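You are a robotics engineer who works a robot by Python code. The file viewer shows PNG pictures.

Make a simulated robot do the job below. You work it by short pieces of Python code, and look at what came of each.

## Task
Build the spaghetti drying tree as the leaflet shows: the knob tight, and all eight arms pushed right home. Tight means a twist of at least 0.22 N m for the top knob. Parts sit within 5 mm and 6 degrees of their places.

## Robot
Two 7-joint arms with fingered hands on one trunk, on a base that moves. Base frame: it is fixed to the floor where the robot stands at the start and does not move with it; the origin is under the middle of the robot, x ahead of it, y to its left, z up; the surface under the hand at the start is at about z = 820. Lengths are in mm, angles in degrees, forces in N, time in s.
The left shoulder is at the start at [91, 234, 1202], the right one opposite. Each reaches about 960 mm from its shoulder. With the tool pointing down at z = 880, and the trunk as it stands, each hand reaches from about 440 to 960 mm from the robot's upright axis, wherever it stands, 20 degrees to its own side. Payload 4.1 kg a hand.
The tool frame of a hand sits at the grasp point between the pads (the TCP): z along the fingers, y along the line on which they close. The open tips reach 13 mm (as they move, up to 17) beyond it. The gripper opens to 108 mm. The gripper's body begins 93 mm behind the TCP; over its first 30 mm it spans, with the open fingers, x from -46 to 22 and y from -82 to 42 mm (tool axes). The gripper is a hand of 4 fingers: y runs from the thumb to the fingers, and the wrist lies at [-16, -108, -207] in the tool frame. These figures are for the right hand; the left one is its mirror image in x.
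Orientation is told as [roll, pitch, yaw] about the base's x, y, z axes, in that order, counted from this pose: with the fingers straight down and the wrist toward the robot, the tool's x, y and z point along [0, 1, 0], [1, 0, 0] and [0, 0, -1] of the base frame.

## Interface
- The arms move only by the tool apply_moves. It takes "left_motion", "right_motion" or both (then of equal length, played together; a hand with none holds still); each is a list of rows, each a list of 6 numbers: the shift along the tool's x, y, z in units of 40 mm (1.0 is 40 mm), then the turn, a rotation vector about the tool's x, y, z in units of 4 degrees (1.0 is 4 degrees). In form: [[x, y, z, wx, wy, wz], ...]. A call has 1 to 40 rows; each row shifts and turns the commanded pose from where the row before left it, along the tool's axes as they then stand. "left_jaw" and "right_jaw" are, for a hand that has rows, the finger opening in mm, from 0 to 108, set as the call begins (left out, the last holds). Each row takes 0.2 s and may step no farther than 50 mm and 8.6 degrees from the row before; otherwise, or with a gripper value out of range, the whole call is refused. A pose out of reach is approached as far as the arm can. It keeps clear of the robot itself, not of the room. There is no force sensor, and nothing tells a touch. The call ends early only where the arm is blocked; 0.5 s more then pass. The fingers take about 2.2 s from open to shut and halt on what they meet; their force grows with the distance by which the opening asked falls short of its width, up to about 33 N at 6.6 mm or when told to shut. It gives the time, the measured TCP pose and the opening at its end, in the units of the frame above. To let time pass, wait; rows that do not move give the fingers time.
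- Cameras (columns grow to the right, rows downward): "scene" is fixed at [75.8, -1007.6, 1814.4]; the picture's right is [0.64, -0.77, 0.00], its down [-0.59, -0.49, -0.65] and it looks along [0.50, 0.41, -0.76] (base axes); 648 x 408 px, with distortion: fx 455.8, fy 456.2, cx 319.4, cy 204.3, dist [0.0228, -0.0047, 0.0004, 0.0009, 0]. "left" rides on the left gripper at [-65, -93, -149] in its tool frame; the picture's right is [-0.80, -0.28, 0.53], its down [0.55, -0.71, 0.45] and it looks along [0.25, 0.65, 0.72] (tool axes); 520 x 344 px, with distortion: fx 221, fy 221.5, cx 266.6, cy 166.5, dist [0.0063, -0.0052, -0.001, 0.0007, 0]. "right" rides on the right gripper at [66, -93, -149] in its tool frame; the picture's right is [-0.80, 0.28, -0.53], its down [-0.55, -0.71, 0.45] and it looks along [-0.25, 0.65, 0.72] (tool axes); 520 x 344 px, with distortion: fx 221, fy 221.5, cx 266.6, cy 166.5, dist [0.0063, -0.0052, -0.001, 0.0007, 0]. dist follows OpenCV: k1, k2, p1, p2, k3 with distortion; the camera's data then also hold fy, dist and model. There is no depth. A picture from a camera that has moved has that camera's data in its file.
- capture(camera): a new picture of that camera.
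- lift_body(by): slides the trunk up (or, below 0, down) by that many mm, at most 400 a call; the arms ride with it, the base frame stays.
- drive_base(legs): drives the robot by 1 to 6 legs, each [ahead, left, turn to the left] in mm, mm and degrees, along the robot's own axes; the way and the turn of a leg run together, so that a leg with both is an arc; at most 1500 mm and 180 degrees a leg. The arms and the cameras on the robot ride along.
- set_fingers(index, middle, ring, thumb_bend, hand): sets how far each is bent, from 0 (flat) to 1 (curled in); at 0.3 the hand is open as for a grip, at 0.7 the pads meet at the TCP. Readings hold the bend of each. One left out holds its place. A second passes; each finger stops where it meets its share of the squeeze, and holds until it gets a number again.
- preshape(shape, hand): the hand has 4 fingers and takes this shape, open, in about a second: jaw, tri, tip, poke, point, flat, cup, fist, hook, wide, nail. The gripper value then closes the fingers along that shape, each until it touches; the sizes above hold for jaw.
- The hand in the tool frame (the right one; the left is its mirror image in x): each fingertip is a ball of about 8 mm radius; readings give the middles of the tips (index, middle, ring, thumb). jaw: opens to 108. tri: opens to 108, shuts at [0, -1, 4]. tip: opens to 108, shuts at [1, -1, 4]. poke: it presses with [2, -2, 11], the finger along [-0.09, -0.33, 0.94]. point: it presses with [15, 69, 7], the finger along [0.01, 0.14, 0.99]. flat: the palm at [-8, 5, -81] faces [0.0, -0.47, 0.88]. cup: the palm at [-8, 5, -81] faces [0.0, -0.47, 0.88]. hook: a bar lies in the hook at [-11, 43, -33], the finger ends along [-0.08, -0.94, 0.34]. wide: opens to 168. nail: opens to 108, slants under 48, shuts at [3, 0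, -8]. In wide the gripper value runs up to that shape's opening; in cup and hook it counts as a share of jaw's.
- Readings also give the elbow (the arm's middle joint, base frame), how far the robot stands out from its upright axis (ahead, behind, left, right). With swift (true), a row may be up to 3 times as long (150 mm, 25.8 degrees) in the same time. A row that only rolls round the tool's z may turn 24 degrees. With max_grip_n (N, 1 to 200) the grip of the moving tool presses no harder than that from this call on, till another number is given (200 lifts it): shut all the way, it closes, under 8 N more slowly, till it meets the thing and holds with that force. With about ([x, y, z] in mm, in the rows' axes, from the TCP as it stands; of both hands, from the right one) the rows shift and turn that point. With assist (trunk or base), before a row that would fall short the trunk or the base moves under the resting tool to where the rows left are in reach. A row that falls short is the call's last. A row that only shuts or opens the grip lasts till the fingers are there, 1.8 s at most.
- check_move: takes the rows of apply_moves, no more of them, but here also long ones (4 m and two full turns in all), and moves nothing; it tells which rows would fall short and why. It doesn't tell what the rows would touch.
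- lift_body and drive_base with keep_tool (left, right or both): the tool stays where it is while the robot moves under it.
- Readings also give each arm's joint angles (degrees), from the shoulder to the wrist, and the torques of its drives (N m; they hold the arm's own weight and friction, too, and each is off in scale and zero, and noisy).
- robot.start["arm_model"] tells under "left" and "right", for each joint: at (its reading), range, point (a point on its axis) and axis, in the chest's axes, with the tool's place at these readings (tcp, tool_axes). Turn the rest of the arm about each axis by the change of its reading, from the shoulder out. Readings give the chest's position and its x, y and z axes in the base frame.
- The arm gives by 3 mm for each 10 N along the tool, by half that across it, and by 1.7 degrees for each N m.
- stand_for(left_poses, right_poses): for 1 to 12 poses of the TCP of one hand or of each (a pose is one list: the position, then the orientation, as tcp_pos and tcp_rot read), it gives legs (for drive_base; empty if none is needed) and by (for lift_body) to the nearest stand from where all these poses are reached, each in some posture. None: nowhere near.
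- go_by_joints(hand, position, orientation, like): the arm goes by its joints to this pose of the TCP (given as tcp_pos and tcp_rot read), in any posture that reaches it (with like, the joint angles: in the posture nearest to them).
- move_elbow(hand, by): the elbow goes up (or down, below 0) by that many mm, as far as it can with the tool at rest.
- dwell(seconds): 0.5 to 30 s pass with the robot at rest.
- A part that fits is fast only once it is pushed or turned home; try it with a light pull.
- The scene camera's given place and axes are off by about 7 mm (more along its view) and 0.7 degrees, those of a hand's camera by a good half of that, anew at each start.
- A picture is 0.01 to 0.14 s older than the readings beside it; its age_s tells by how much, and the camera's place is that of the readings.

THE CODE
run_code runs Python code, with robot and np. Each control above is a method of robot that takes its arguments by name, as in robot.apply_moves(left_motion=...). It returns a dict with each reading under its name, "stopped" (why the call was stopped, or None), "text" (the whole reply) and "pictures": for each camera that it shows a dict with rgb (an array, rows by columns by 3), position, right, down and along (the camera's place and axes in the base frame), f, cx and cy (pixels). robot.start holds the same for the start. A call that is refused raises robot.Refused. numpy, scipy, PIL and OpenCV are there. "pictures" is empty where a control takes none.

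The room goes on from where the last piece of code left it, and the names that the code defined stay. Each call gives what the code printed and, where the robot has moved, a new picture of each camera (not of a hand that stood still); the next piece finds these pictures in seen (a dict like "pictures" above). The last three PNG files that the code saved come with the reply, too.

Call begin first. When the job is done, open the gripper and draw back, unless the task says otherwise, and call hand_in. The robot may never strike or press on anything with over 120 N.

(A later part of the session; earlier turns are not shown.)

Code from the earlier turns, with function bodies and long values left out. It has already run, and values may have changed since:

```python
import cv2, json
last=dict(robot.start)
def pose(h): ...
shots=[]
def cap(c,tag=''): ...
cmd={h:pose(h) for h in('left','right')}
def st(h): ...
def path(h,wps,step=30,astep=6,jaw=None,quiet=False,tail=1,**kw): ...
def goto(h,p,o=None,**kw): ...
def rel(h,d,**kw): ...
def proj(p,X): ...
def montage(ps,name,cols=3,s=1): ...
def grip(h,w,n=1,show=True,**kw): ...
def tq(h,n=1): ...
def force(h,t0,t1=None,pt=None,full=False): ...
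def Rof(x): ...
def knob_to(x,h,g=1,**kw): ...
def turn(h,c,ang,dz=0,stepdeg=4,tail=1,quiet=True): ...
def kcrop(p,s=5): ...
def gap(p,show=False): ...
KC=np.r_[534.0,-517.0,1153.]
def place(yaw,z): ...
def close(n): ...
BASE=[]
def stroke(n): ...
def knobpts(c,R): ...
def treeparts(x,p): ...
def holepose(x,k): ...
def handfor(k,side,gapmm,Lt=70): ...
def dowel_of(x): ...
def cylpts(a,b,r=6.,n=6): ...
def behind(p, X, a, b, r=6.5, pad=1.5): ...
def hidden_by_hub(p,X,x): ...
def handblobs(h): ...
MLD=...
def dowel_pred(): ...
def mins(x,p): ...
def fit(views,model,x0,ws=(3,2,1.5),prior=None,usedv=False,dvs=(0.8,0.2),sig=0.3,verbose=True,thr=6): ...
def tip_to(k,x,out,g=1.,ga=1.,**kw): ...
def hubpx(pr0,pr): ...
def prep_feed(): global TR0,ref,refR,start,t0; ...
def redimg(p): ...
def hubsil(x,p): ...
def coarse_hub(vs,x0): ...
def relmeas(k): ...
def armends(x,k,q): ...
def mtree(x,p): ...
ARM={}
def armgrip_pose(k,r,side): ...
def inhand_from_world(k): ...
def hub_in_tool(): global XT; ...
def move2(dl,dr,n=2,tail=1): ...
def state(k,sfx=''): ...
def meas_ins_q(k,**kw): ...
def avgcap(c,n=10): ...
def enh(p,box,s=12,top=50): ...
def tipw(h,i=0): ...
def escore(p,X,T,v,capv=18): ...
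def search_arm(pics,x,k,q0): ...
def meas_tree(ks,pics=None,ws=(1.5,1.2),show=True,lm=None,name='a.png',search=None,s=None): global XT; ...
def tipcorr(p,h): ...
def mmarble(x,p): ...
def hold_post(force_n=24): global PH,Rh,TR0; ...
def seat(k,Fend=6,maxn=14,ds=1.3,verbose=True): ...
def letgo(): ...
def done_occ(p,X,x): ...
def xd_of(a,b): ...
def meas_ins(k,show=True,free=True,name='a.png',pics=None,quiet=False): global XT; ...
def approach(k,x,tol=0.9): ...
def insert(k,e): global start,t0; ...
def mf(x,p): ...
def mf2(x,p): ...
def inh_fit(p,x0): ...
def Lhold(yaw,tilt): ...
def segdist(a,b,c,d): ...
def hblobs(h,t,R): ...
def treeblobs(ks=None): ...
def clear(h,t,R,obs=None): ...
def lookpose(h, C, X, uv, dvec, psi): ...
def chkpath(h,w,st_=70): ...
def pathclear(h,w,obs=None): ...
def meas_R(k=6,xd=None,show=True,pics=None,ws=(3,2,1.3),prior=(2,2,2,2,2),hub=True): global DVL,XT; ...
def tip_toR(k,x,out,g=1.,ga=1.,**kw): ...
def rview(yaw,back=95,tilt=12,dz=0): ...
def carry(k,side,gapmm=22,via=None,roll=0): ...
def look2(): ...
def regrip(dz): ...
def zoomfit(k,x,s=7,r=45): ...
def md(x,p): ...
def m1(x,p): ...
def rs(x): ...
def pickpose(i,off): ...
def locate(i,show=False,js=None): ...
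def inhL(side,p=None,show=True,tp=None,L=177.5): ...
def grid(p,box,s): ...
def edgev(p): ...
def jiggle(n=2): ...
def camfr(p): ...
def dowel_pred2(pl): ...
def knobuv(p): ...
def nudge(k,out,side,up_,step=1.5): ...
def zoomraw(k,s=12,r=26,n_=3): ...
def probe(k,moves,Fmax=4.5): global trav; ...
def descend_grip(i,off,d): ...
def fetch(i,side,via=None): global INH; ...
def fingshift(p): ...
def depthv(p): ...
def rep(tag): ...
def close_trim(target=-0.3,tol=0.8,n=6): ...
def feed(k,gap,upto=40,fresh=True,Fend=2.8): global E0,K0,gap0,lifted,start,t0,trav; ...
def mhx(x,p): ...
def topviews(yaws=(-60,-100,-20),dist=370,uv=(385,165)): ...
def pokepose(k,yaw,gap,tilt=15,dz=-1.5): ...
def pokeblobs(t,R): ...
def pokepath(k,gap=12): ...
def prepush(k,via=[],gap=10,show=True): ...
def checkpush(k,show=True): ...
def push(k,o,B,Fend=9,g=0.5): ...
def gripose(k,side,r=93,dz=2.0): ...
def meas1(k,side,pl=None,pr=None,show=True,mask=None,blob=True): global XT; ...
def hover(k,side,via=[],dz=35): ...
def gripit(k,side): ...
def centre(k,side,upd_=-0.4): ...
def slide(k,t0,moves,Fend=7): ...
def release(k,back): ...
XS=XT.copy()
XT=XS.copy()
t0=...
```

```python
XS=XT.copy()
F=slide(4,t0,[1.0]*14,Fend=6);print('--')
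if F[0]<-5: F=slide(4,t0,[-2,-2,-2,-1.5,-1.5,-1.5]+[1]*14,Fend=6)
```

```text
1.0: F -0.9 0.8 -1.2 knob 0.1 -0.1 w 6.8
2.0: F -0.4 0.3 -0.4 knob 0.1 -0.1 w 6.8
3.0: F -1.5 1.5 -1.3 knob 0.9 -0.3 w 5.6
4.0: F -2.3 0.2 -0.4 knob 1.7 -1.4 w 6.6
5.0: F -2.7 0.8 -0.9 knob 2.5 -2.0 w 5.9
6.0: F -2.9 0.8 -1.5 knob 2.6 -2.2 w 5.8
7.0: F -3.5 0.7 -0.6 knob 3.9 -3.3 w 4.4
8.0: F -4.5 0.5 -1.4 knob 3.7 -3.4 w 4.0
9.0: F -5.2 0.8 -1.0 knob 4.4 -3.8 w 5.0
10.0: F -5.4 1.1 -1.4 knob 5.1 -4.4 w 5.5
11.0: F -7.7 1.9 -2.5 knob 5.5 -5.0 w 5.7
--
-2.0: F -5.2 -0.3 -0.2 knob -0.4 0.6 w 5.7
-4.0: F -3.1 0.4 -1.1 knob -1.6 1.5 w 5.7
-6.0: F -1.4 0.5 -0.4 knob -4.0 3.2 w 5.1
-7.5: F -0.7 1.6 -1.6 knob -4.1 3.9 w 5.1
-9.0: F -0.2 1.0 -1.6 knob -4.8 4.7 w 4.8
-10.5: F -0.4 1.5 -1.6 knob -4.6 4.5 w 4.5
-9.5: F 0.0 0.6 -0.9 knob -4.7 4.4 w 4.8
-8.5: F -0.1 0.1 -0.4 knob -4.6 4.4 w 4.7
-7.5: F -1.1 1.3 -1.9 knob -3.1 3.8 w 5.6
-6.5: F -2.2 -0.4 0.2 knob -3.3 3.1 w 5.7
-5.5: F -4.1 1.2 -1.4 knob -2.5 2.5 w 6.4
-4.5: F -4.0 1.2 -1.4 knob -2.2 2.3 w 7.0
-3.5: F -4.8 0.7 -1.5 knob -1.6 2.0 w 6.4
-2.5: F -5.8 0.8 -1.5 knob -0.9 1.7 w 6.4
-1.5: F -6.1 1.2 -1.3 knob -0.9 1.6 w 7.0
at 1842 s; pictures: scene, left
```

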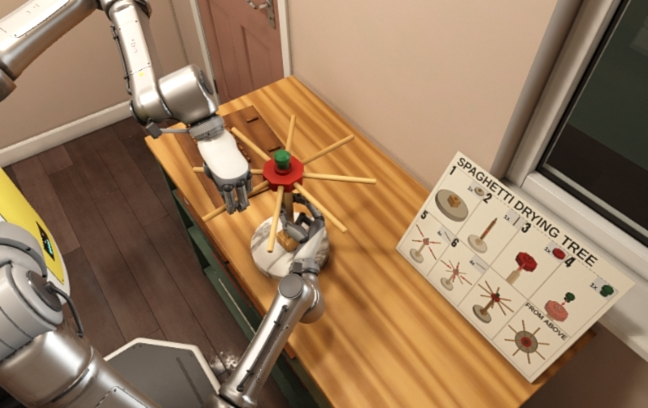

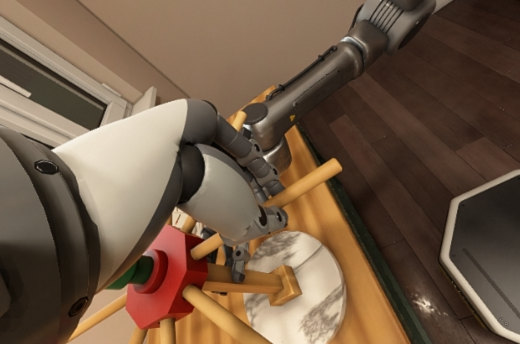

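```python
release(4,4.5);ARM[4]=np.array([23.3,0,-1.9]);XT=XS.copy()
if hover(0,1,via=[([540,-420,1215],[0,0,-101])]):
    meas1(0,1);t0=gripit(0,1);meas1(0,1,mask=MLD,show=False);centre(0,1);meas1(0,1,mask=MLD)
```

```text
F at release [-3.2  0.8 -0.8]
every row is in reach [21, 56, 49, 16]
hub [ 533.6 -518.7 1114.7    0.3   -0.5  -10.9] [(45, 0.09), (78, 0.18)] | arm 0 [17.  -1.9 -2. ] [(36, 0.38), (64, 0.32)]
off [-0.3  0.5 -1.6]
closed: depth -1.35 (array([0.5 , 2.75]), np.float32(0.9033232)) w 6.7 F [-0.  -0.1 -0.6]
hub [ 533.7 -521.  1115.     0.5   -0.5  -11.2] [(37, 0.14), (74, 0.19)] | arm 0 [22.6 -0.5 -2.1] [(29, 0.26), (34, 0.3)]
hub [ 533.3 -519.8 1114.7    0.4   -0.5  -11.5] [(40, 0.12), (73, 0.2)] | arm 0 [22.4  0.1 -0.2] [(27, 0.36), (34, 0.15)]
at 1860 s; pictures: scene, left, a.png
```

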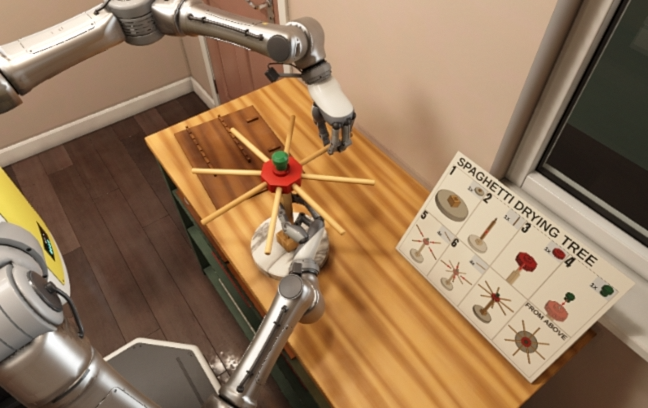

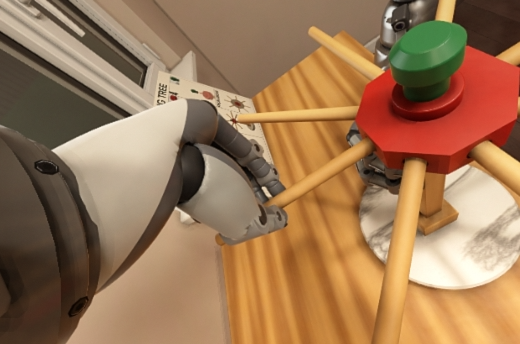

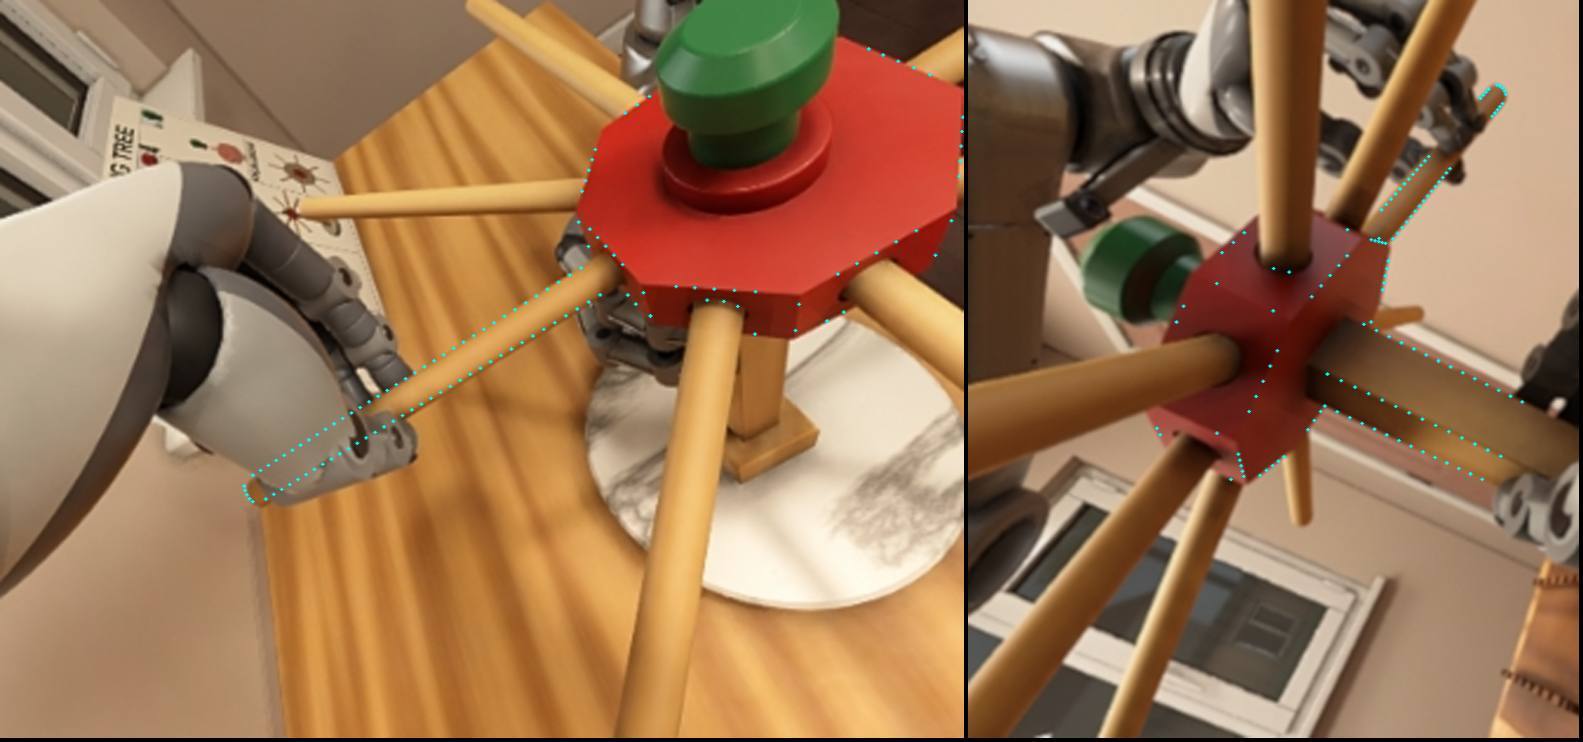

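```python
XS=XT.copy()
F=slide(0,t0,[1.0]*14,Fend=6);print('--')
if F[0]<-5: F=slide(0,t0,[-2,-2,-2,-1.5,-1.5,-1.5]+[1]*14,Fend=6)
```

```text
1.0: F 0.3 -0.9 -0.6 knob 0.1 0.1 w 6.4
2.0: F -0.6 -0.7 -0.2 knob -0.2 0.4 w 6.1
3.0: F -1.5 -0.1 -0.1 knob -1.8 1.2 w 6.5
4.0: F -1.8 -0.4 -0.2 knob -2.0 1.5 w 6.5
5.0: F -2.1 -0.8 -1.6 knob -2.8 2.2 w 6.6
6.0: F -3.4 -0.3 -0.7 knob -3.3 3.0 w 7.6
7.0: F -4.5 -0.4 -0.7 knob -3.7 3.2 w 6.4
8.0: F -6.0 0.0 0.2 knob -3.2 3.8 w 6.5
9.0: F -6.7 -0.3 -0.3 knob -3.7 4.2 w 5.8
--
-2.0: F -4.6 -0.5 -0.5 knob 0.2 -0.2 w 6.8
-4.0: F -1.6 -0.0 0.2 knob 0.9 -1.1 w 6.2
-6.0: F 0.2 -0.4 -0.3 knob 2.1 -2.1 w 6.8
-7.5: F 0.3 -0.2 -0.6 knob 2.1 -2.1 w 6.9
-9.0: F -0.1 0.3 0.3 knob 2.2 -2.2 w 6.4
-10.5: F -0.5 -0.0 0.2 knob 2.0 -2.0 w 7.2
-9.5: F -0.4 -0.4 0.0 knob 2.3 -2.1 w 7.6
-8.5: F 0.1 -0.3 -0.8 knob 2.3 -2.1 w 7.3
-7.5: F -0.2 -0.7 -0.5 knob 2.1 -2.2 w 6.2
-6.5: F -0.0 -0.0 -0.4 knob 2.2 -2.2 w 6.7
-5.5: F -0.6 -0.3 -0.6 knob 1.5 -1.6 w 6.8
-4.5: F -1.9 -0.2 -0.2 knob 1.0 -0.9 w 6.9
-3.5: F -2.7 -0.8 -1.2 knob 0.8 -0.7 w 7.0
-2.5: F -2.5 -0.6 -0.8 knob 0.8 -0.6 w 6.7
-1.5: F -5.0 -0.8 -0.6 knob -0.2 -0.7 w 6.6
-0.5: F -6.4 -0.7 -1.4 knob -0.4 -0.5 w 6.0
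at 1883 s; pictures: scene, left
```

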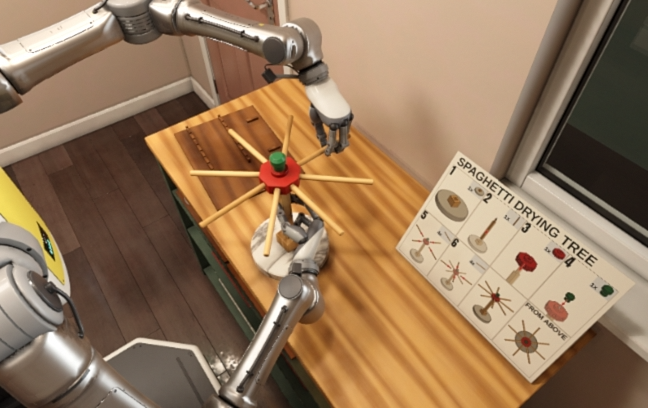

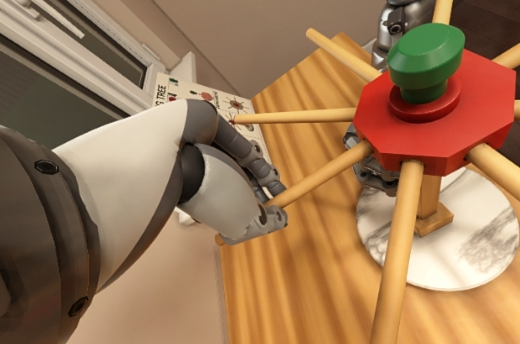

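```python
release(0,4);ARM[0]=np.array([23.3,0,-1.9]);XT=XS.copy()
def home(k,side,via=[]):
    global t0,XT,XS
    if not hover(k,side,via=via): return False
    meas1(k,side,show=False);t0=gripit(k,side);meas1(k,side,mask=MLD,show=False)
    if abs(ARM[k][1])>3.6 or not -3.6<ARM[k][2]<0.5: print('odd fit');return False
    centre(k,side);meas1(k,side,mask=MLD);XS=XT.copy()
    if abs(ARM[k][1])>1.5 or abs(ARM[k][2]+.3)>1.3: print('not centred');return False
    F=slide(k,t0,[1.0]*14,Fend=6)
    if F[0]>-5: return False
    release(k,4);ARM[k]=np.array([23.3,0,-1.9]);XT=XS.copy();return True
print(home(1,1))
```

```text
F at release [-1.2 -0.1 -0.8]
every row is in reach [22, 78, 17]
hub [ 532.9 -520.  1113.4    0.3   -0.7  -11.4] [(45, 0.1), (72, 0.15)] | arm 1 [17.3  1.4 -1.8] [(38, 0.24), (44, 0.19)]
off [ 0.3 -1.  -0. ]
closed: depth -1.22 (array([0.5, 3.5]), np.float32(0.7965746)) w 4.6 F [ 0.2 -0.8 -0.6]
hub [ 533.2 -519.4 1114.9    0.1   -0.4  -11.3] [(46, 0.09), (73, 0.17)] | arm 1 [26.2  2.9 -1. ] [(36, 0.13), (7, 0.19)]
hub [ 532.2 -520.3 1113.9    0.4   -0.5  -11.7] [(42, 0.07), (76, 0.24)] | arm 1 [23.4 -0.6 -1.5] [(36, 0.22), (9, 0.2)]
1.0: F -1.8 0.6 0.0 knob -0.6 0.4 w 3.1
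2.0: F -2.5 -0.2 -0.3 knob -0.8 0.3 w 3.1
3.0: F -4.3 0.3 -0.9 knob -0.9 -0.1 w 3.1
4.0: F -5.5 0.4 -1.7 knob -1.4 0.2 w 3.0
5.0: F -5.8 1.0 -0.7 knob -1.3 0.5 w 3.2
6.0: F -5.7 -0.6 -1.7 knob -1.3 0.5 w 4.2
7.0: F -7.0 0.3 -1.2 knob -1.4 0.3 w 3.8
F at release [-4.   0.  -0.6]
True
at 1912 s; pictures: scene, left, a.png
```

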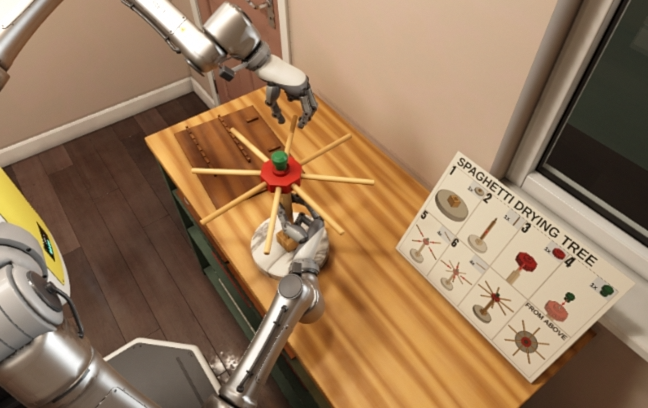

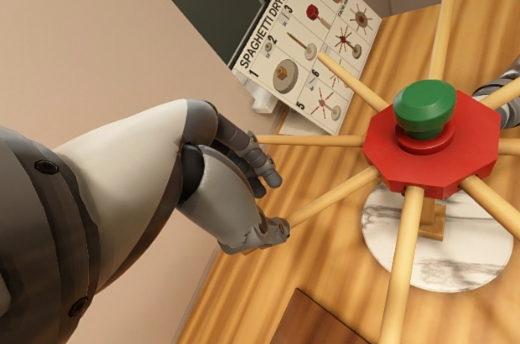

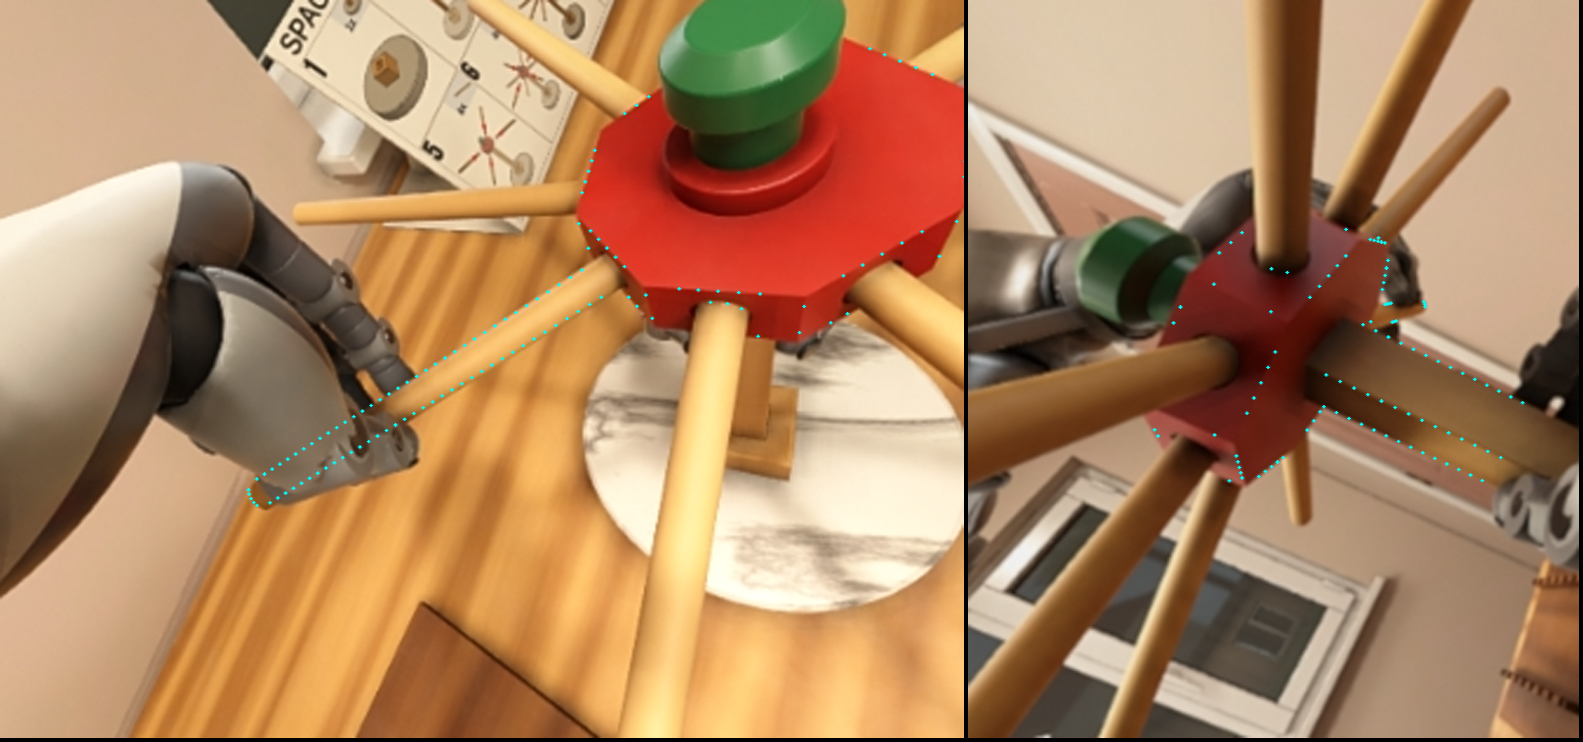

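```python
print(home(7,-1,via=[([640,-500,1215],[0,0,-10])]))
```

```text
every row is in reach [20, 79, 69, 18]
hub [ 532.6 -517.8 1114.     0.3   -0.3  -10. ] [(51, 0.14), (78, 0.18)] | arm 7 [21.9 -0.8 -1.8] [(21, 0.09), (25, 0.03)]
off [-0.9 -1.   1. ]
closed: depth -2.51 (array([1.25, 2.5 ]), np.float32(0.78072125)) w 8.3 F [-0.7 -0.   0.6]
closed: depth -0.14 (array([0.5 , 2.25]), np.float32(0.7855712)) w 8.1 F [-0.2  0.2  0.6]
hub [ 532.5 -518.6 1114.4    0.1   -0.5  -10.9] [(57, 0.17), (81, 0.21)] | arm 7 [22.  -1.4 -2. ] [(29, 0.12), (20, 0.21)]
hub [ 533.1 -518.9 1114.     0.1   -0.5  -10.5] [(54, 0.15), (80, 0.18)] | arm 7 [22.1 -0.5  0.1] [(29, 0.17), (25, 0.58)]
1.0: F -0.8 -0.1 0.4 knob -0.3 0.2 w 6.2
2.0: F -1.4 -0.7 0.7 knob -1.0 1.2 w 7.7
3.0: F -2.2 -0.1 0.6 knob -1.4 1.8 w 7.3
4.0: F -2.7 -0.1 0.3 knob -1.4 2.2 w 7.3
5.0: F -3.9 -0.7 0.3 knob -1.6 3.1 w 6.9
6.0: F -5.5 -0.6 0.2 knob -2.2 3.9 w 7.8
7.0: F -6.0 -0.8 -0.5 knob -2.2 4.1 w 7.2
F at release [-2.6 -0.3  0.8]
True
at 1943 s; pictures: scene, left, a.png
```

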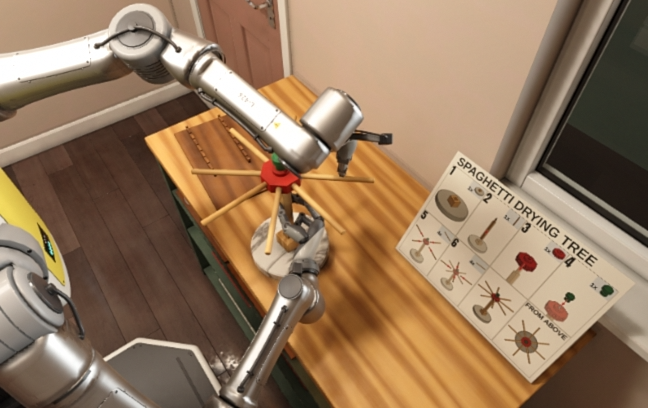

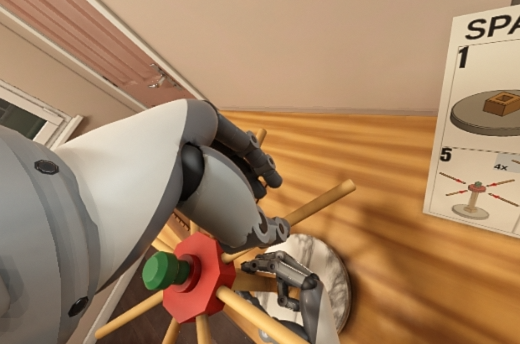

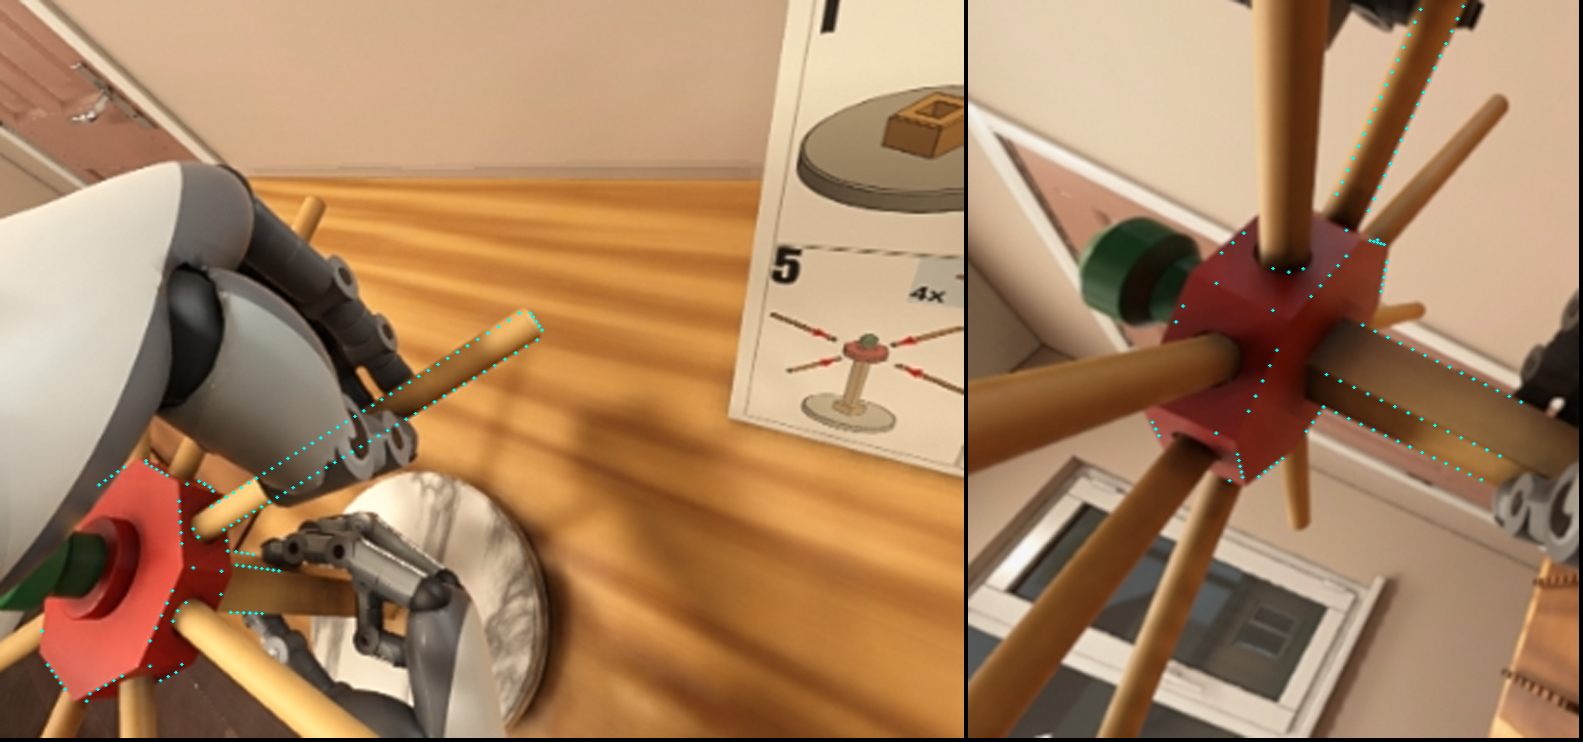

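```python
ok=home(5,-1,via=[([510,-630,1220],[0,0,-15])]);print(ok)
if ok: print(home(3,1,via=[([430,-500,1220],[0,0,-15])]))
```

```text
every row is in reach [21, 81, 83, 16]
hub [ 533.1 -519.3 1114.4    0.2   -0.2  -10.7] [(52, 0.16), (76, 0.14)] | arm 5 [22.9 -0.7 -2.2] [(30, 0.17), (17, 0.4)]
off [ 0.2 -0.   1.3]
closed: depth -1.2 (array([0.5 , 3.75]), np.float32(0.68862987)) w 7.8 F [ 0.4 -1.3 -1.6]
hub [ 533.9 -519.5 1114.4   -0.1   -0.4  -10.8] [(59, 0.19), (80, 0.19)] | arm 5 [22.2 -1.1 -2.7] [(20, 0.17), (19, 0.35)]
hub [ 533.1 -517.5 1113.7   -0.1   -0.3  -10.3] [(58, 0.15), (76, 0.15)] | arm 5 [21.7  1.  -3.7] [(24, 0.19), (20, 0.46)]
not centred
False
at 1956 s; pictures: scene, left, a.png
```

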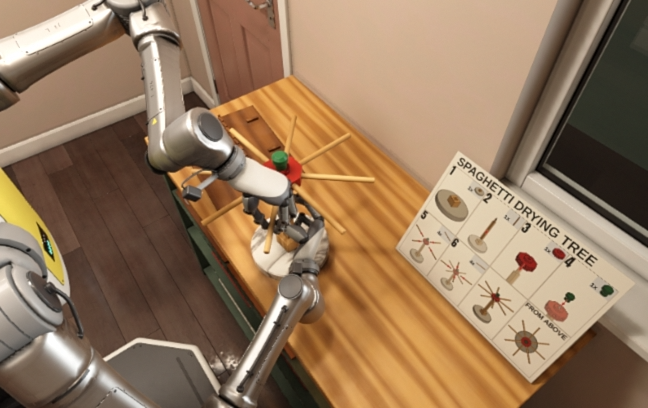

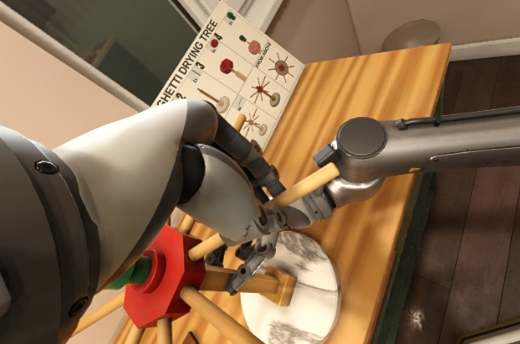

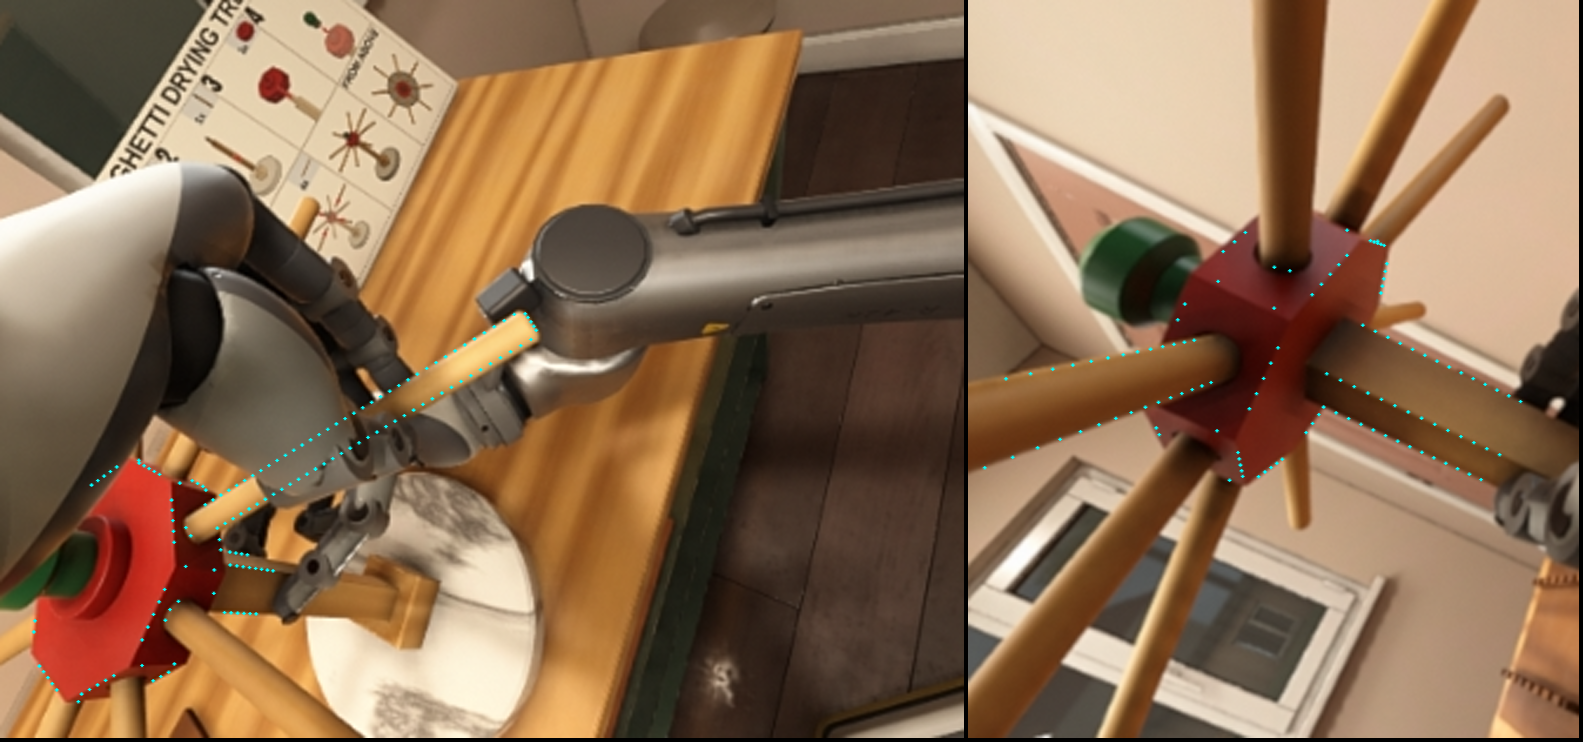

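```python
print(last['left_grip_width'],last['left_fingertips'],force('left',t0,tq('left',3)).round(1));st('left')
pl=avgcap('left',3);print(edgev(pl),depthv(pl));prs=[p for p in shots if p['cam']=='right'][-3:]
montage([grid(pl,(225,150,345,250),6)]+[p['rgb'][130:260,0:160] for p in prs],'a.png',2,1)
montage([cv2.resize(p['rgb'][130:260,0:160],None,fx=3,fy=3) for p in prs],'b.png',3,1)
```

```text
7.2 [[-9.1, 9.0, 4.5], [9.1, 9.4, 3.4], [26.8, -4.9, -71.1], [-0.9, -14.7, 2.3]] [ 0.6 -0.6 -0.5]
left pos [421.9, -597.2, 1104.4] rot [0.0, -0.1, -55.5] err [ 0.8 -3.   2.5] [-0.1 -0.1  0.2] w 7.2 q [101  24 -90 120  53 -64  89] t 1956.5
2.02 -1.5
at 1956 s; pictures: a.png, b.png
```

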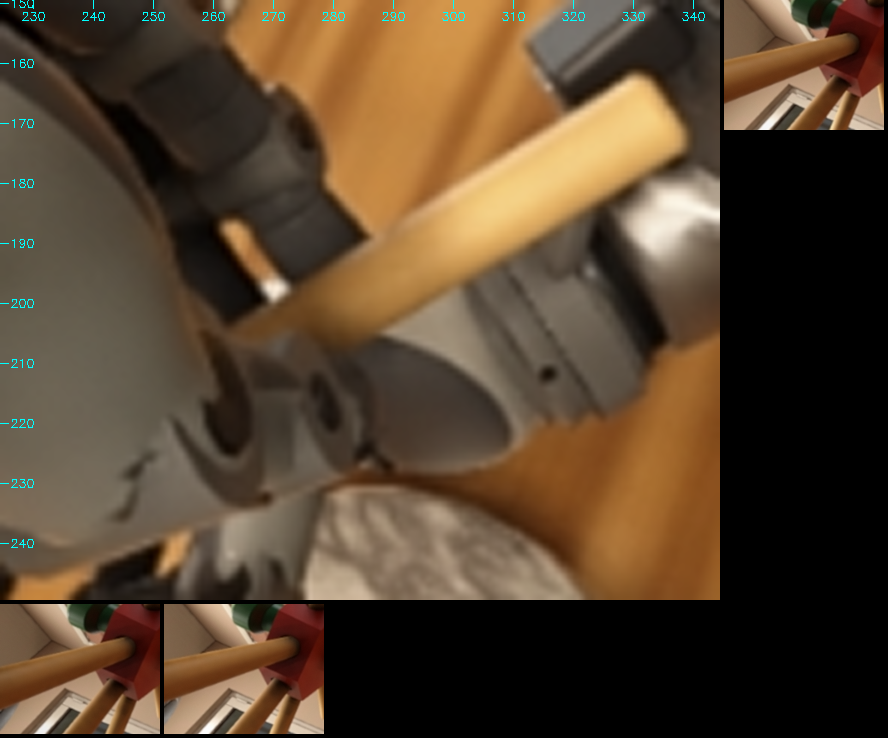

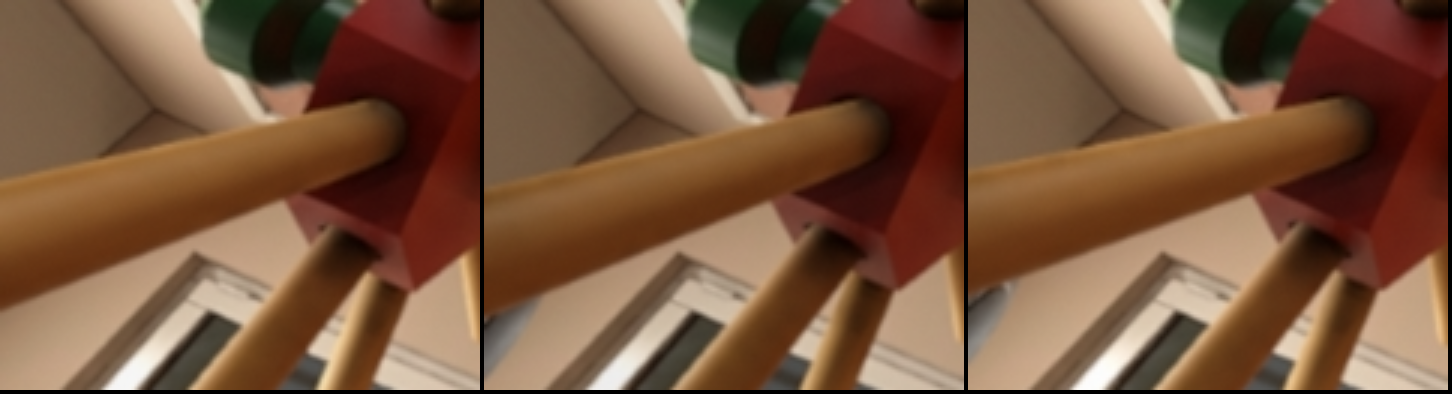

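```python
F=slide(5,t0,[1.0]*14,Fend=6)
if F[0]<-5:
    release(5,4);ARM[5]=np.array([23.3,0,-1.9]);XT=XS.copy()
    print(home(3,1,via=[([430,-500,1220],[0,0,-15])]))
```

```text
1.0: F -0.4 0.6 -0.4 knob 0.3 0.1 w 7.2
2.0: F -0.7 -0.2 0.3 knob 0.6 -0.1 w 7.2
3.0: F -1.8 1.6 -1.0 knob 1.5 -0.3 w 7.2
4.0: F -3.0 0.3 0.1 knob 1.7 -0.4 w 7.2
5.0: F -3.2 1.0 -1.0 knob 2.0 -0.5 w 7.2
6.0: F -4.1 1.4 -1.2 knob 1.6 -0.3 w 7.2
7.0: F -4.9 1.6 -1.9 knob 2.6 -1.0 w 7.2
8.0: F -6.3 1.2 -1.4 knob 3.2 -1.4 w 7.2
F at release [-3.3 -0.1 -0.4]
every row is in reach [22, 75, 75, 17]
hub [ 533.1 -519.1 1114.4    0.2   -0.4  -10.9] [(45, 0.08), (78, 0.14)] | arm 3 [17.  -0.8 -2.5] [(33, 0.28), (26, 0.25)]
off [ 0.4 -1.2 -0.1]
closed: depth -3.57 (array([1.25, 3.75]), np.float32(0.7144835)) w 4.7 F [ 0.9 -0.3 -1. ]
closed: depth -1.1 (array([0.75, 2.  ]), np.float32(0.7636044)) w 5.0 F [-0.2  0.   0.5]
hub [ 532.4 -518.9 1113.7    0.2   -0.3  -11.1] [(39, 0.11), (77, 0.17)] | arm 3 [22.6  1.  -3. ] [(20, 0.44), (18, 0.15)]
hub [ 534.  -519.2 1114.9    0.2   -0.3  -11. ] [(40, 0.09), (75, 0.12)] | arm 3 [17.  -1.9  0.4] [(28, 0.35), (24, 0.21)]
not centred
False
at 1989 s; pictures: scene, left, a.png
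```

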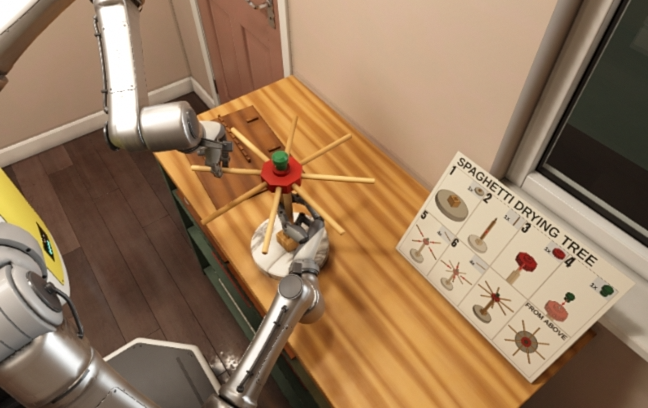

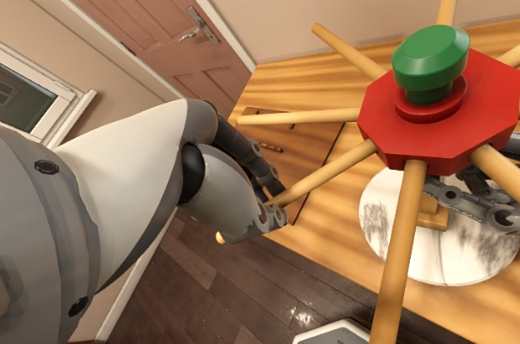

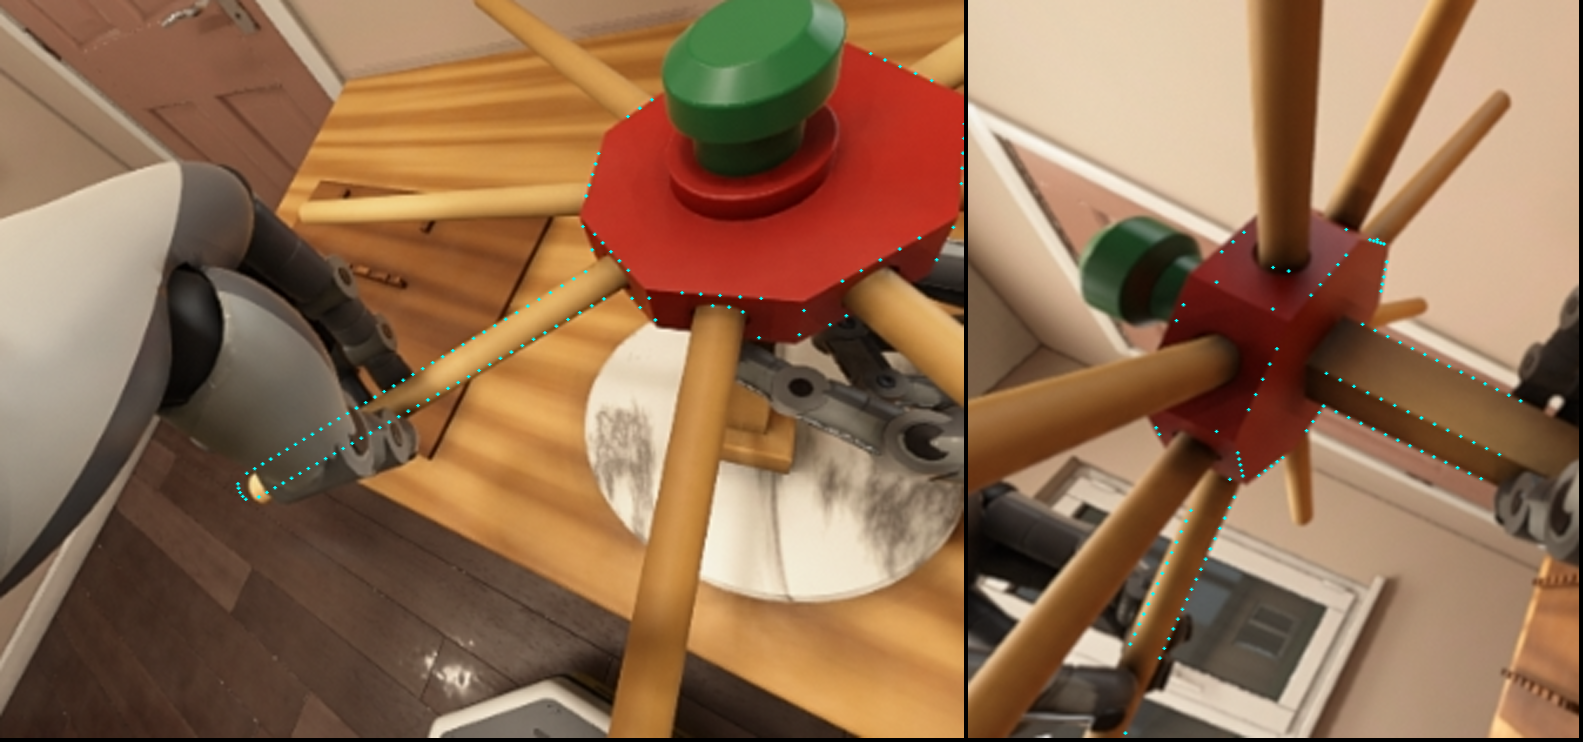

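```python
nudge(3,0,1.0,-0.4)
F=slide(3,t0,[1.0]*14,Fend=6)
if F[0]<-5:
    release(3,4);ARM[3]=np.array([23.3,0,-1.9]);XT=XS.copy();rel('left',[0,0,70],step=15,tail=1)
```

```text
1.0: F -1.0 -0.2 0.3 knob 1.2 -0.6 w 5.4
2.0: F -2.3 -1.6 -2.3 knob 2.2 -1.4 w 4.8
3.0: F -1.7 -0.0 0.8 knob 2.7 -1.8 w 6.2
4.0: F -2.8 -0.3 0.3 knob 3.7 -2.9 w 5.4
5.0: F -3.8 -0.1 0.2 knob 4.0 -3.7 w 5.0
6.0: F -4.1 -0.3 0.6 knob 4.1 -4.4 w 5.9
7.0: F -4.4 -0.1 0.4 knob 4.6 -4.8 w 5.9
8.0: F -5.0 0.2 0.6 knob 4.5 -5.2 w 5.2
9.0: F -6.7 -1.2 -1.4 knob 5.3 -5.8 w 5.1
F at release [-2.7 -0.3  0.4]
left pos [462.9, -409.8, 1215.1] rot [-0.1, 0.4, 34.2] err [ 1.  -1.6  1.2] [-0.3  0.3  0.1] w 27.4 q [127  35 -92 126 104 -94 158] t 2005.4
at 2005 s; pictures: scene, left
```

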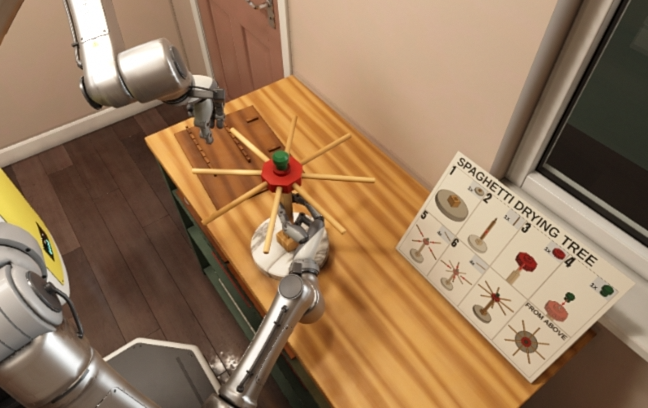

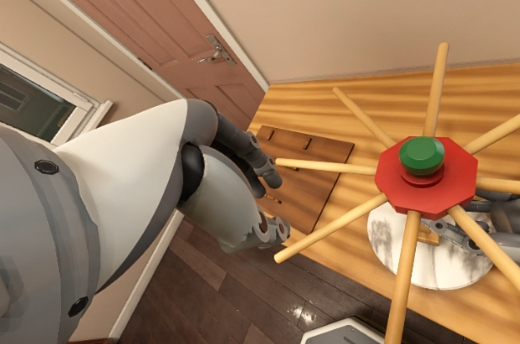

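```python
def knobtop(p,X,s=9,z=47.5):
    # picture of the knob's top, seen from straight above in the hub's axes
    q={k:v for k,v in p.items() if k!='dv'};R=Rof(X[3:6]);g=np.arange(-26,26,1/s);U,W=np.meshgrid(g,g);P=X[:3]+np.c_[-W.ravel(),-U.ravel(),np.full(U.size,z)]@R.T
    u=proj(q,P).astype(np.float32).reshape(U.shape+(2,));im=cv2.remap(p.get('avg',p['rgb']).astype(np.float32),u[...,0],u[...,1],cv2.INTER_CUBIC);g_=im[...,1];lo,hi=np.percentile(g_[len(g)//3:-len(g)//3,len(g)//3:-len(g)//3],50)*np.array([.55,1.35])
    return np.dstack([np.clip((g_-lo)/(hi-lo)*255,0,255).astype(np.uint8)]*3)
old=[i for i,p in enumerate(shots) if p['cam']=='left' and 300<i<347 and p['tcp'][0][2]<1115 and abs(p['tcp'][0][1]+400)<25]
new=[i for i,p in enumerate(shots) if p['cam']=='left' and i>480 and np.linalg.norm(p['tcp'][0]-[560,-386,1103])<15]
print([(i,shots[i]['tcp'][0].round(0).tolist()) for i in old+new])
ims=[]
for i in (old[:1]+old[-1:]+new[-1:]):
    p=shots[i];c=proj({k:v for k,v in p.items() if k!='dv'},XT[:3]+[0,0,32])[0].astype(int);ims.append(cv2.resize(p['rgb'][max(0,c[1]-58):c[1]+58,c[0]-58:c[0]+58],None,fx=4.5,fy=4.5,interpolation=cv2.INTER_CUBIC))
montage(ims,'a.png',3)
```

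```text
[(344, [555.0, -424.0, 1104.0]), (604, [565.0, -389.0, 1103.0]), (605, [567.0, -388.0, 1104.0]), (606, [567.0, -388.0, 1104.0]), (608, [561.0, -388.0, 1109.0]), (612, [560.0, -394.0, 1108.0])]
at 2005 s; pictures: a.png
```

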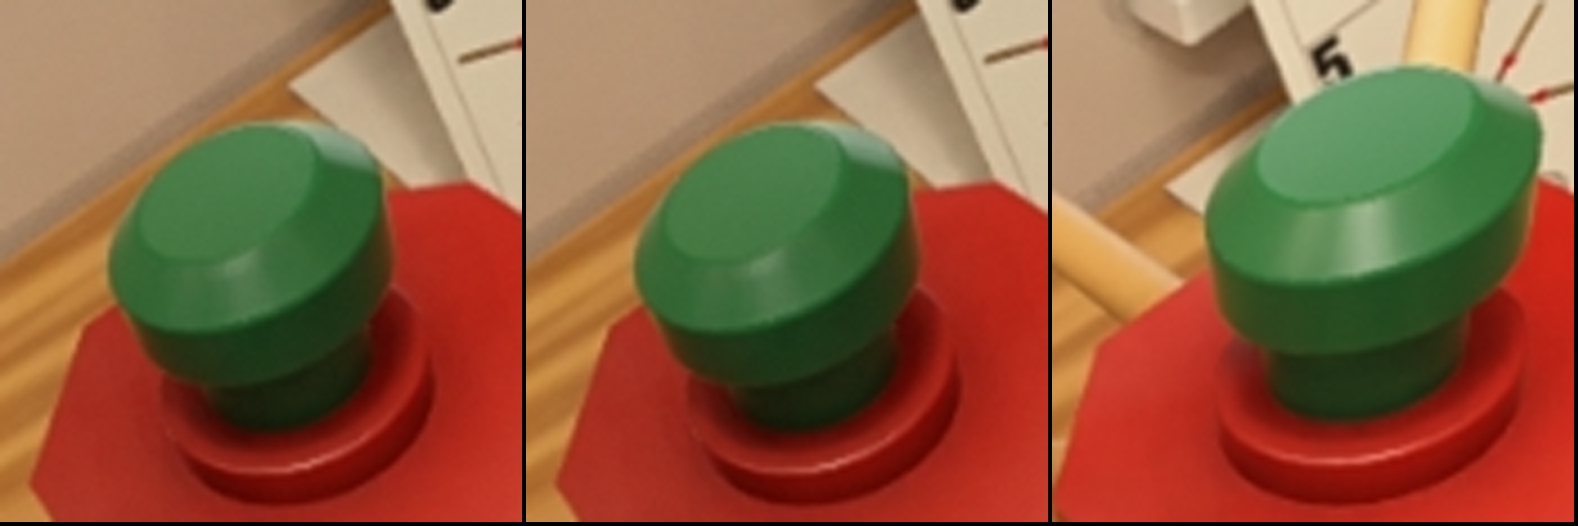

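```python
print(KC,np.array(BASE).round(2))
```

```text
[ 534. -517. 1153.] [[17.42  7.17  4.88 -5.41 -1.3  -0.21  0.22]
 [19.08  6.45  5.24 -5.34 -1.04 -0.02  0.32]
 [17.82  5.29  5.81 -5.36 -0.82  0.25  0.3 ]
 [19.59  6.45  6.28 -5.63 -0.81  0.59  0.22]
 [21.36  6.38  7.6  -3.84 -0.71  0.61  0.4 ]]
at 2005 s; pictures: none, as the robot has not moved
```

```python
import inspect
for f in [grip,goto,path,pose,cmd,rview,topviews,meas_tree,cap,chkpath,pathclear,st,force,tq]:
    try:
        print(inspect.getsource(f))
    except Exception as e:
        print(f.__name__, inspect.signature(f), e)
print(pose('right'),pose('left'))
```

```text
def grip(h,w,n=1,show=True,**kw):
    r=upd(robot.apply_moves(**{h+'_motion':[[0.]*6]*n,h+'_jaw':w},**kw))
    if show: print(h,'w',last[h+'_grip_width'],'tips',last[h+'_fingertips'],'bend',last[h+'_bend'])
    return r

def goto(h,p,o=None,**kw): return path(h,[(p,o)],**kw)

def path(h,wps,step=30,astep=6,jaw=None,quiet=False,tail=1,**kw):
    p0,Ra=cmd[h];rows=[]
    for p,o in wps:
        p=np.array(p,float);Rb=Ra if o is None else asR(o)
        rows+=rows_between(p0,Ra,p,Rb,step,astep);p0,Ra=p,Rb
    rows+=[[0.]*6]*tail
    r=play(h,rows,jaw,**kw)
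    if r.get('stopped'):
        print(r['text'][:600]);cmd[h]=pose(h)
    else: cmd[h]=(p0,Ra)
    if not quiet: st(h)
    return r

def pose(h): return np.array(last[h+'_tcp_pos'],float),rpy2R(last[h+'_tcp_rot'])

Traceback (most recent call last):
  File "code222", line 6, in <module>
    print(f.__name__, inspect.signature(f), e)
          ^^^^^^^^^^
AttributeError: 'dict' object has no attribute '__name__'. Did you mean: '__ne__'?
at 2005 s; pictures: none, as the robot has not moved
```

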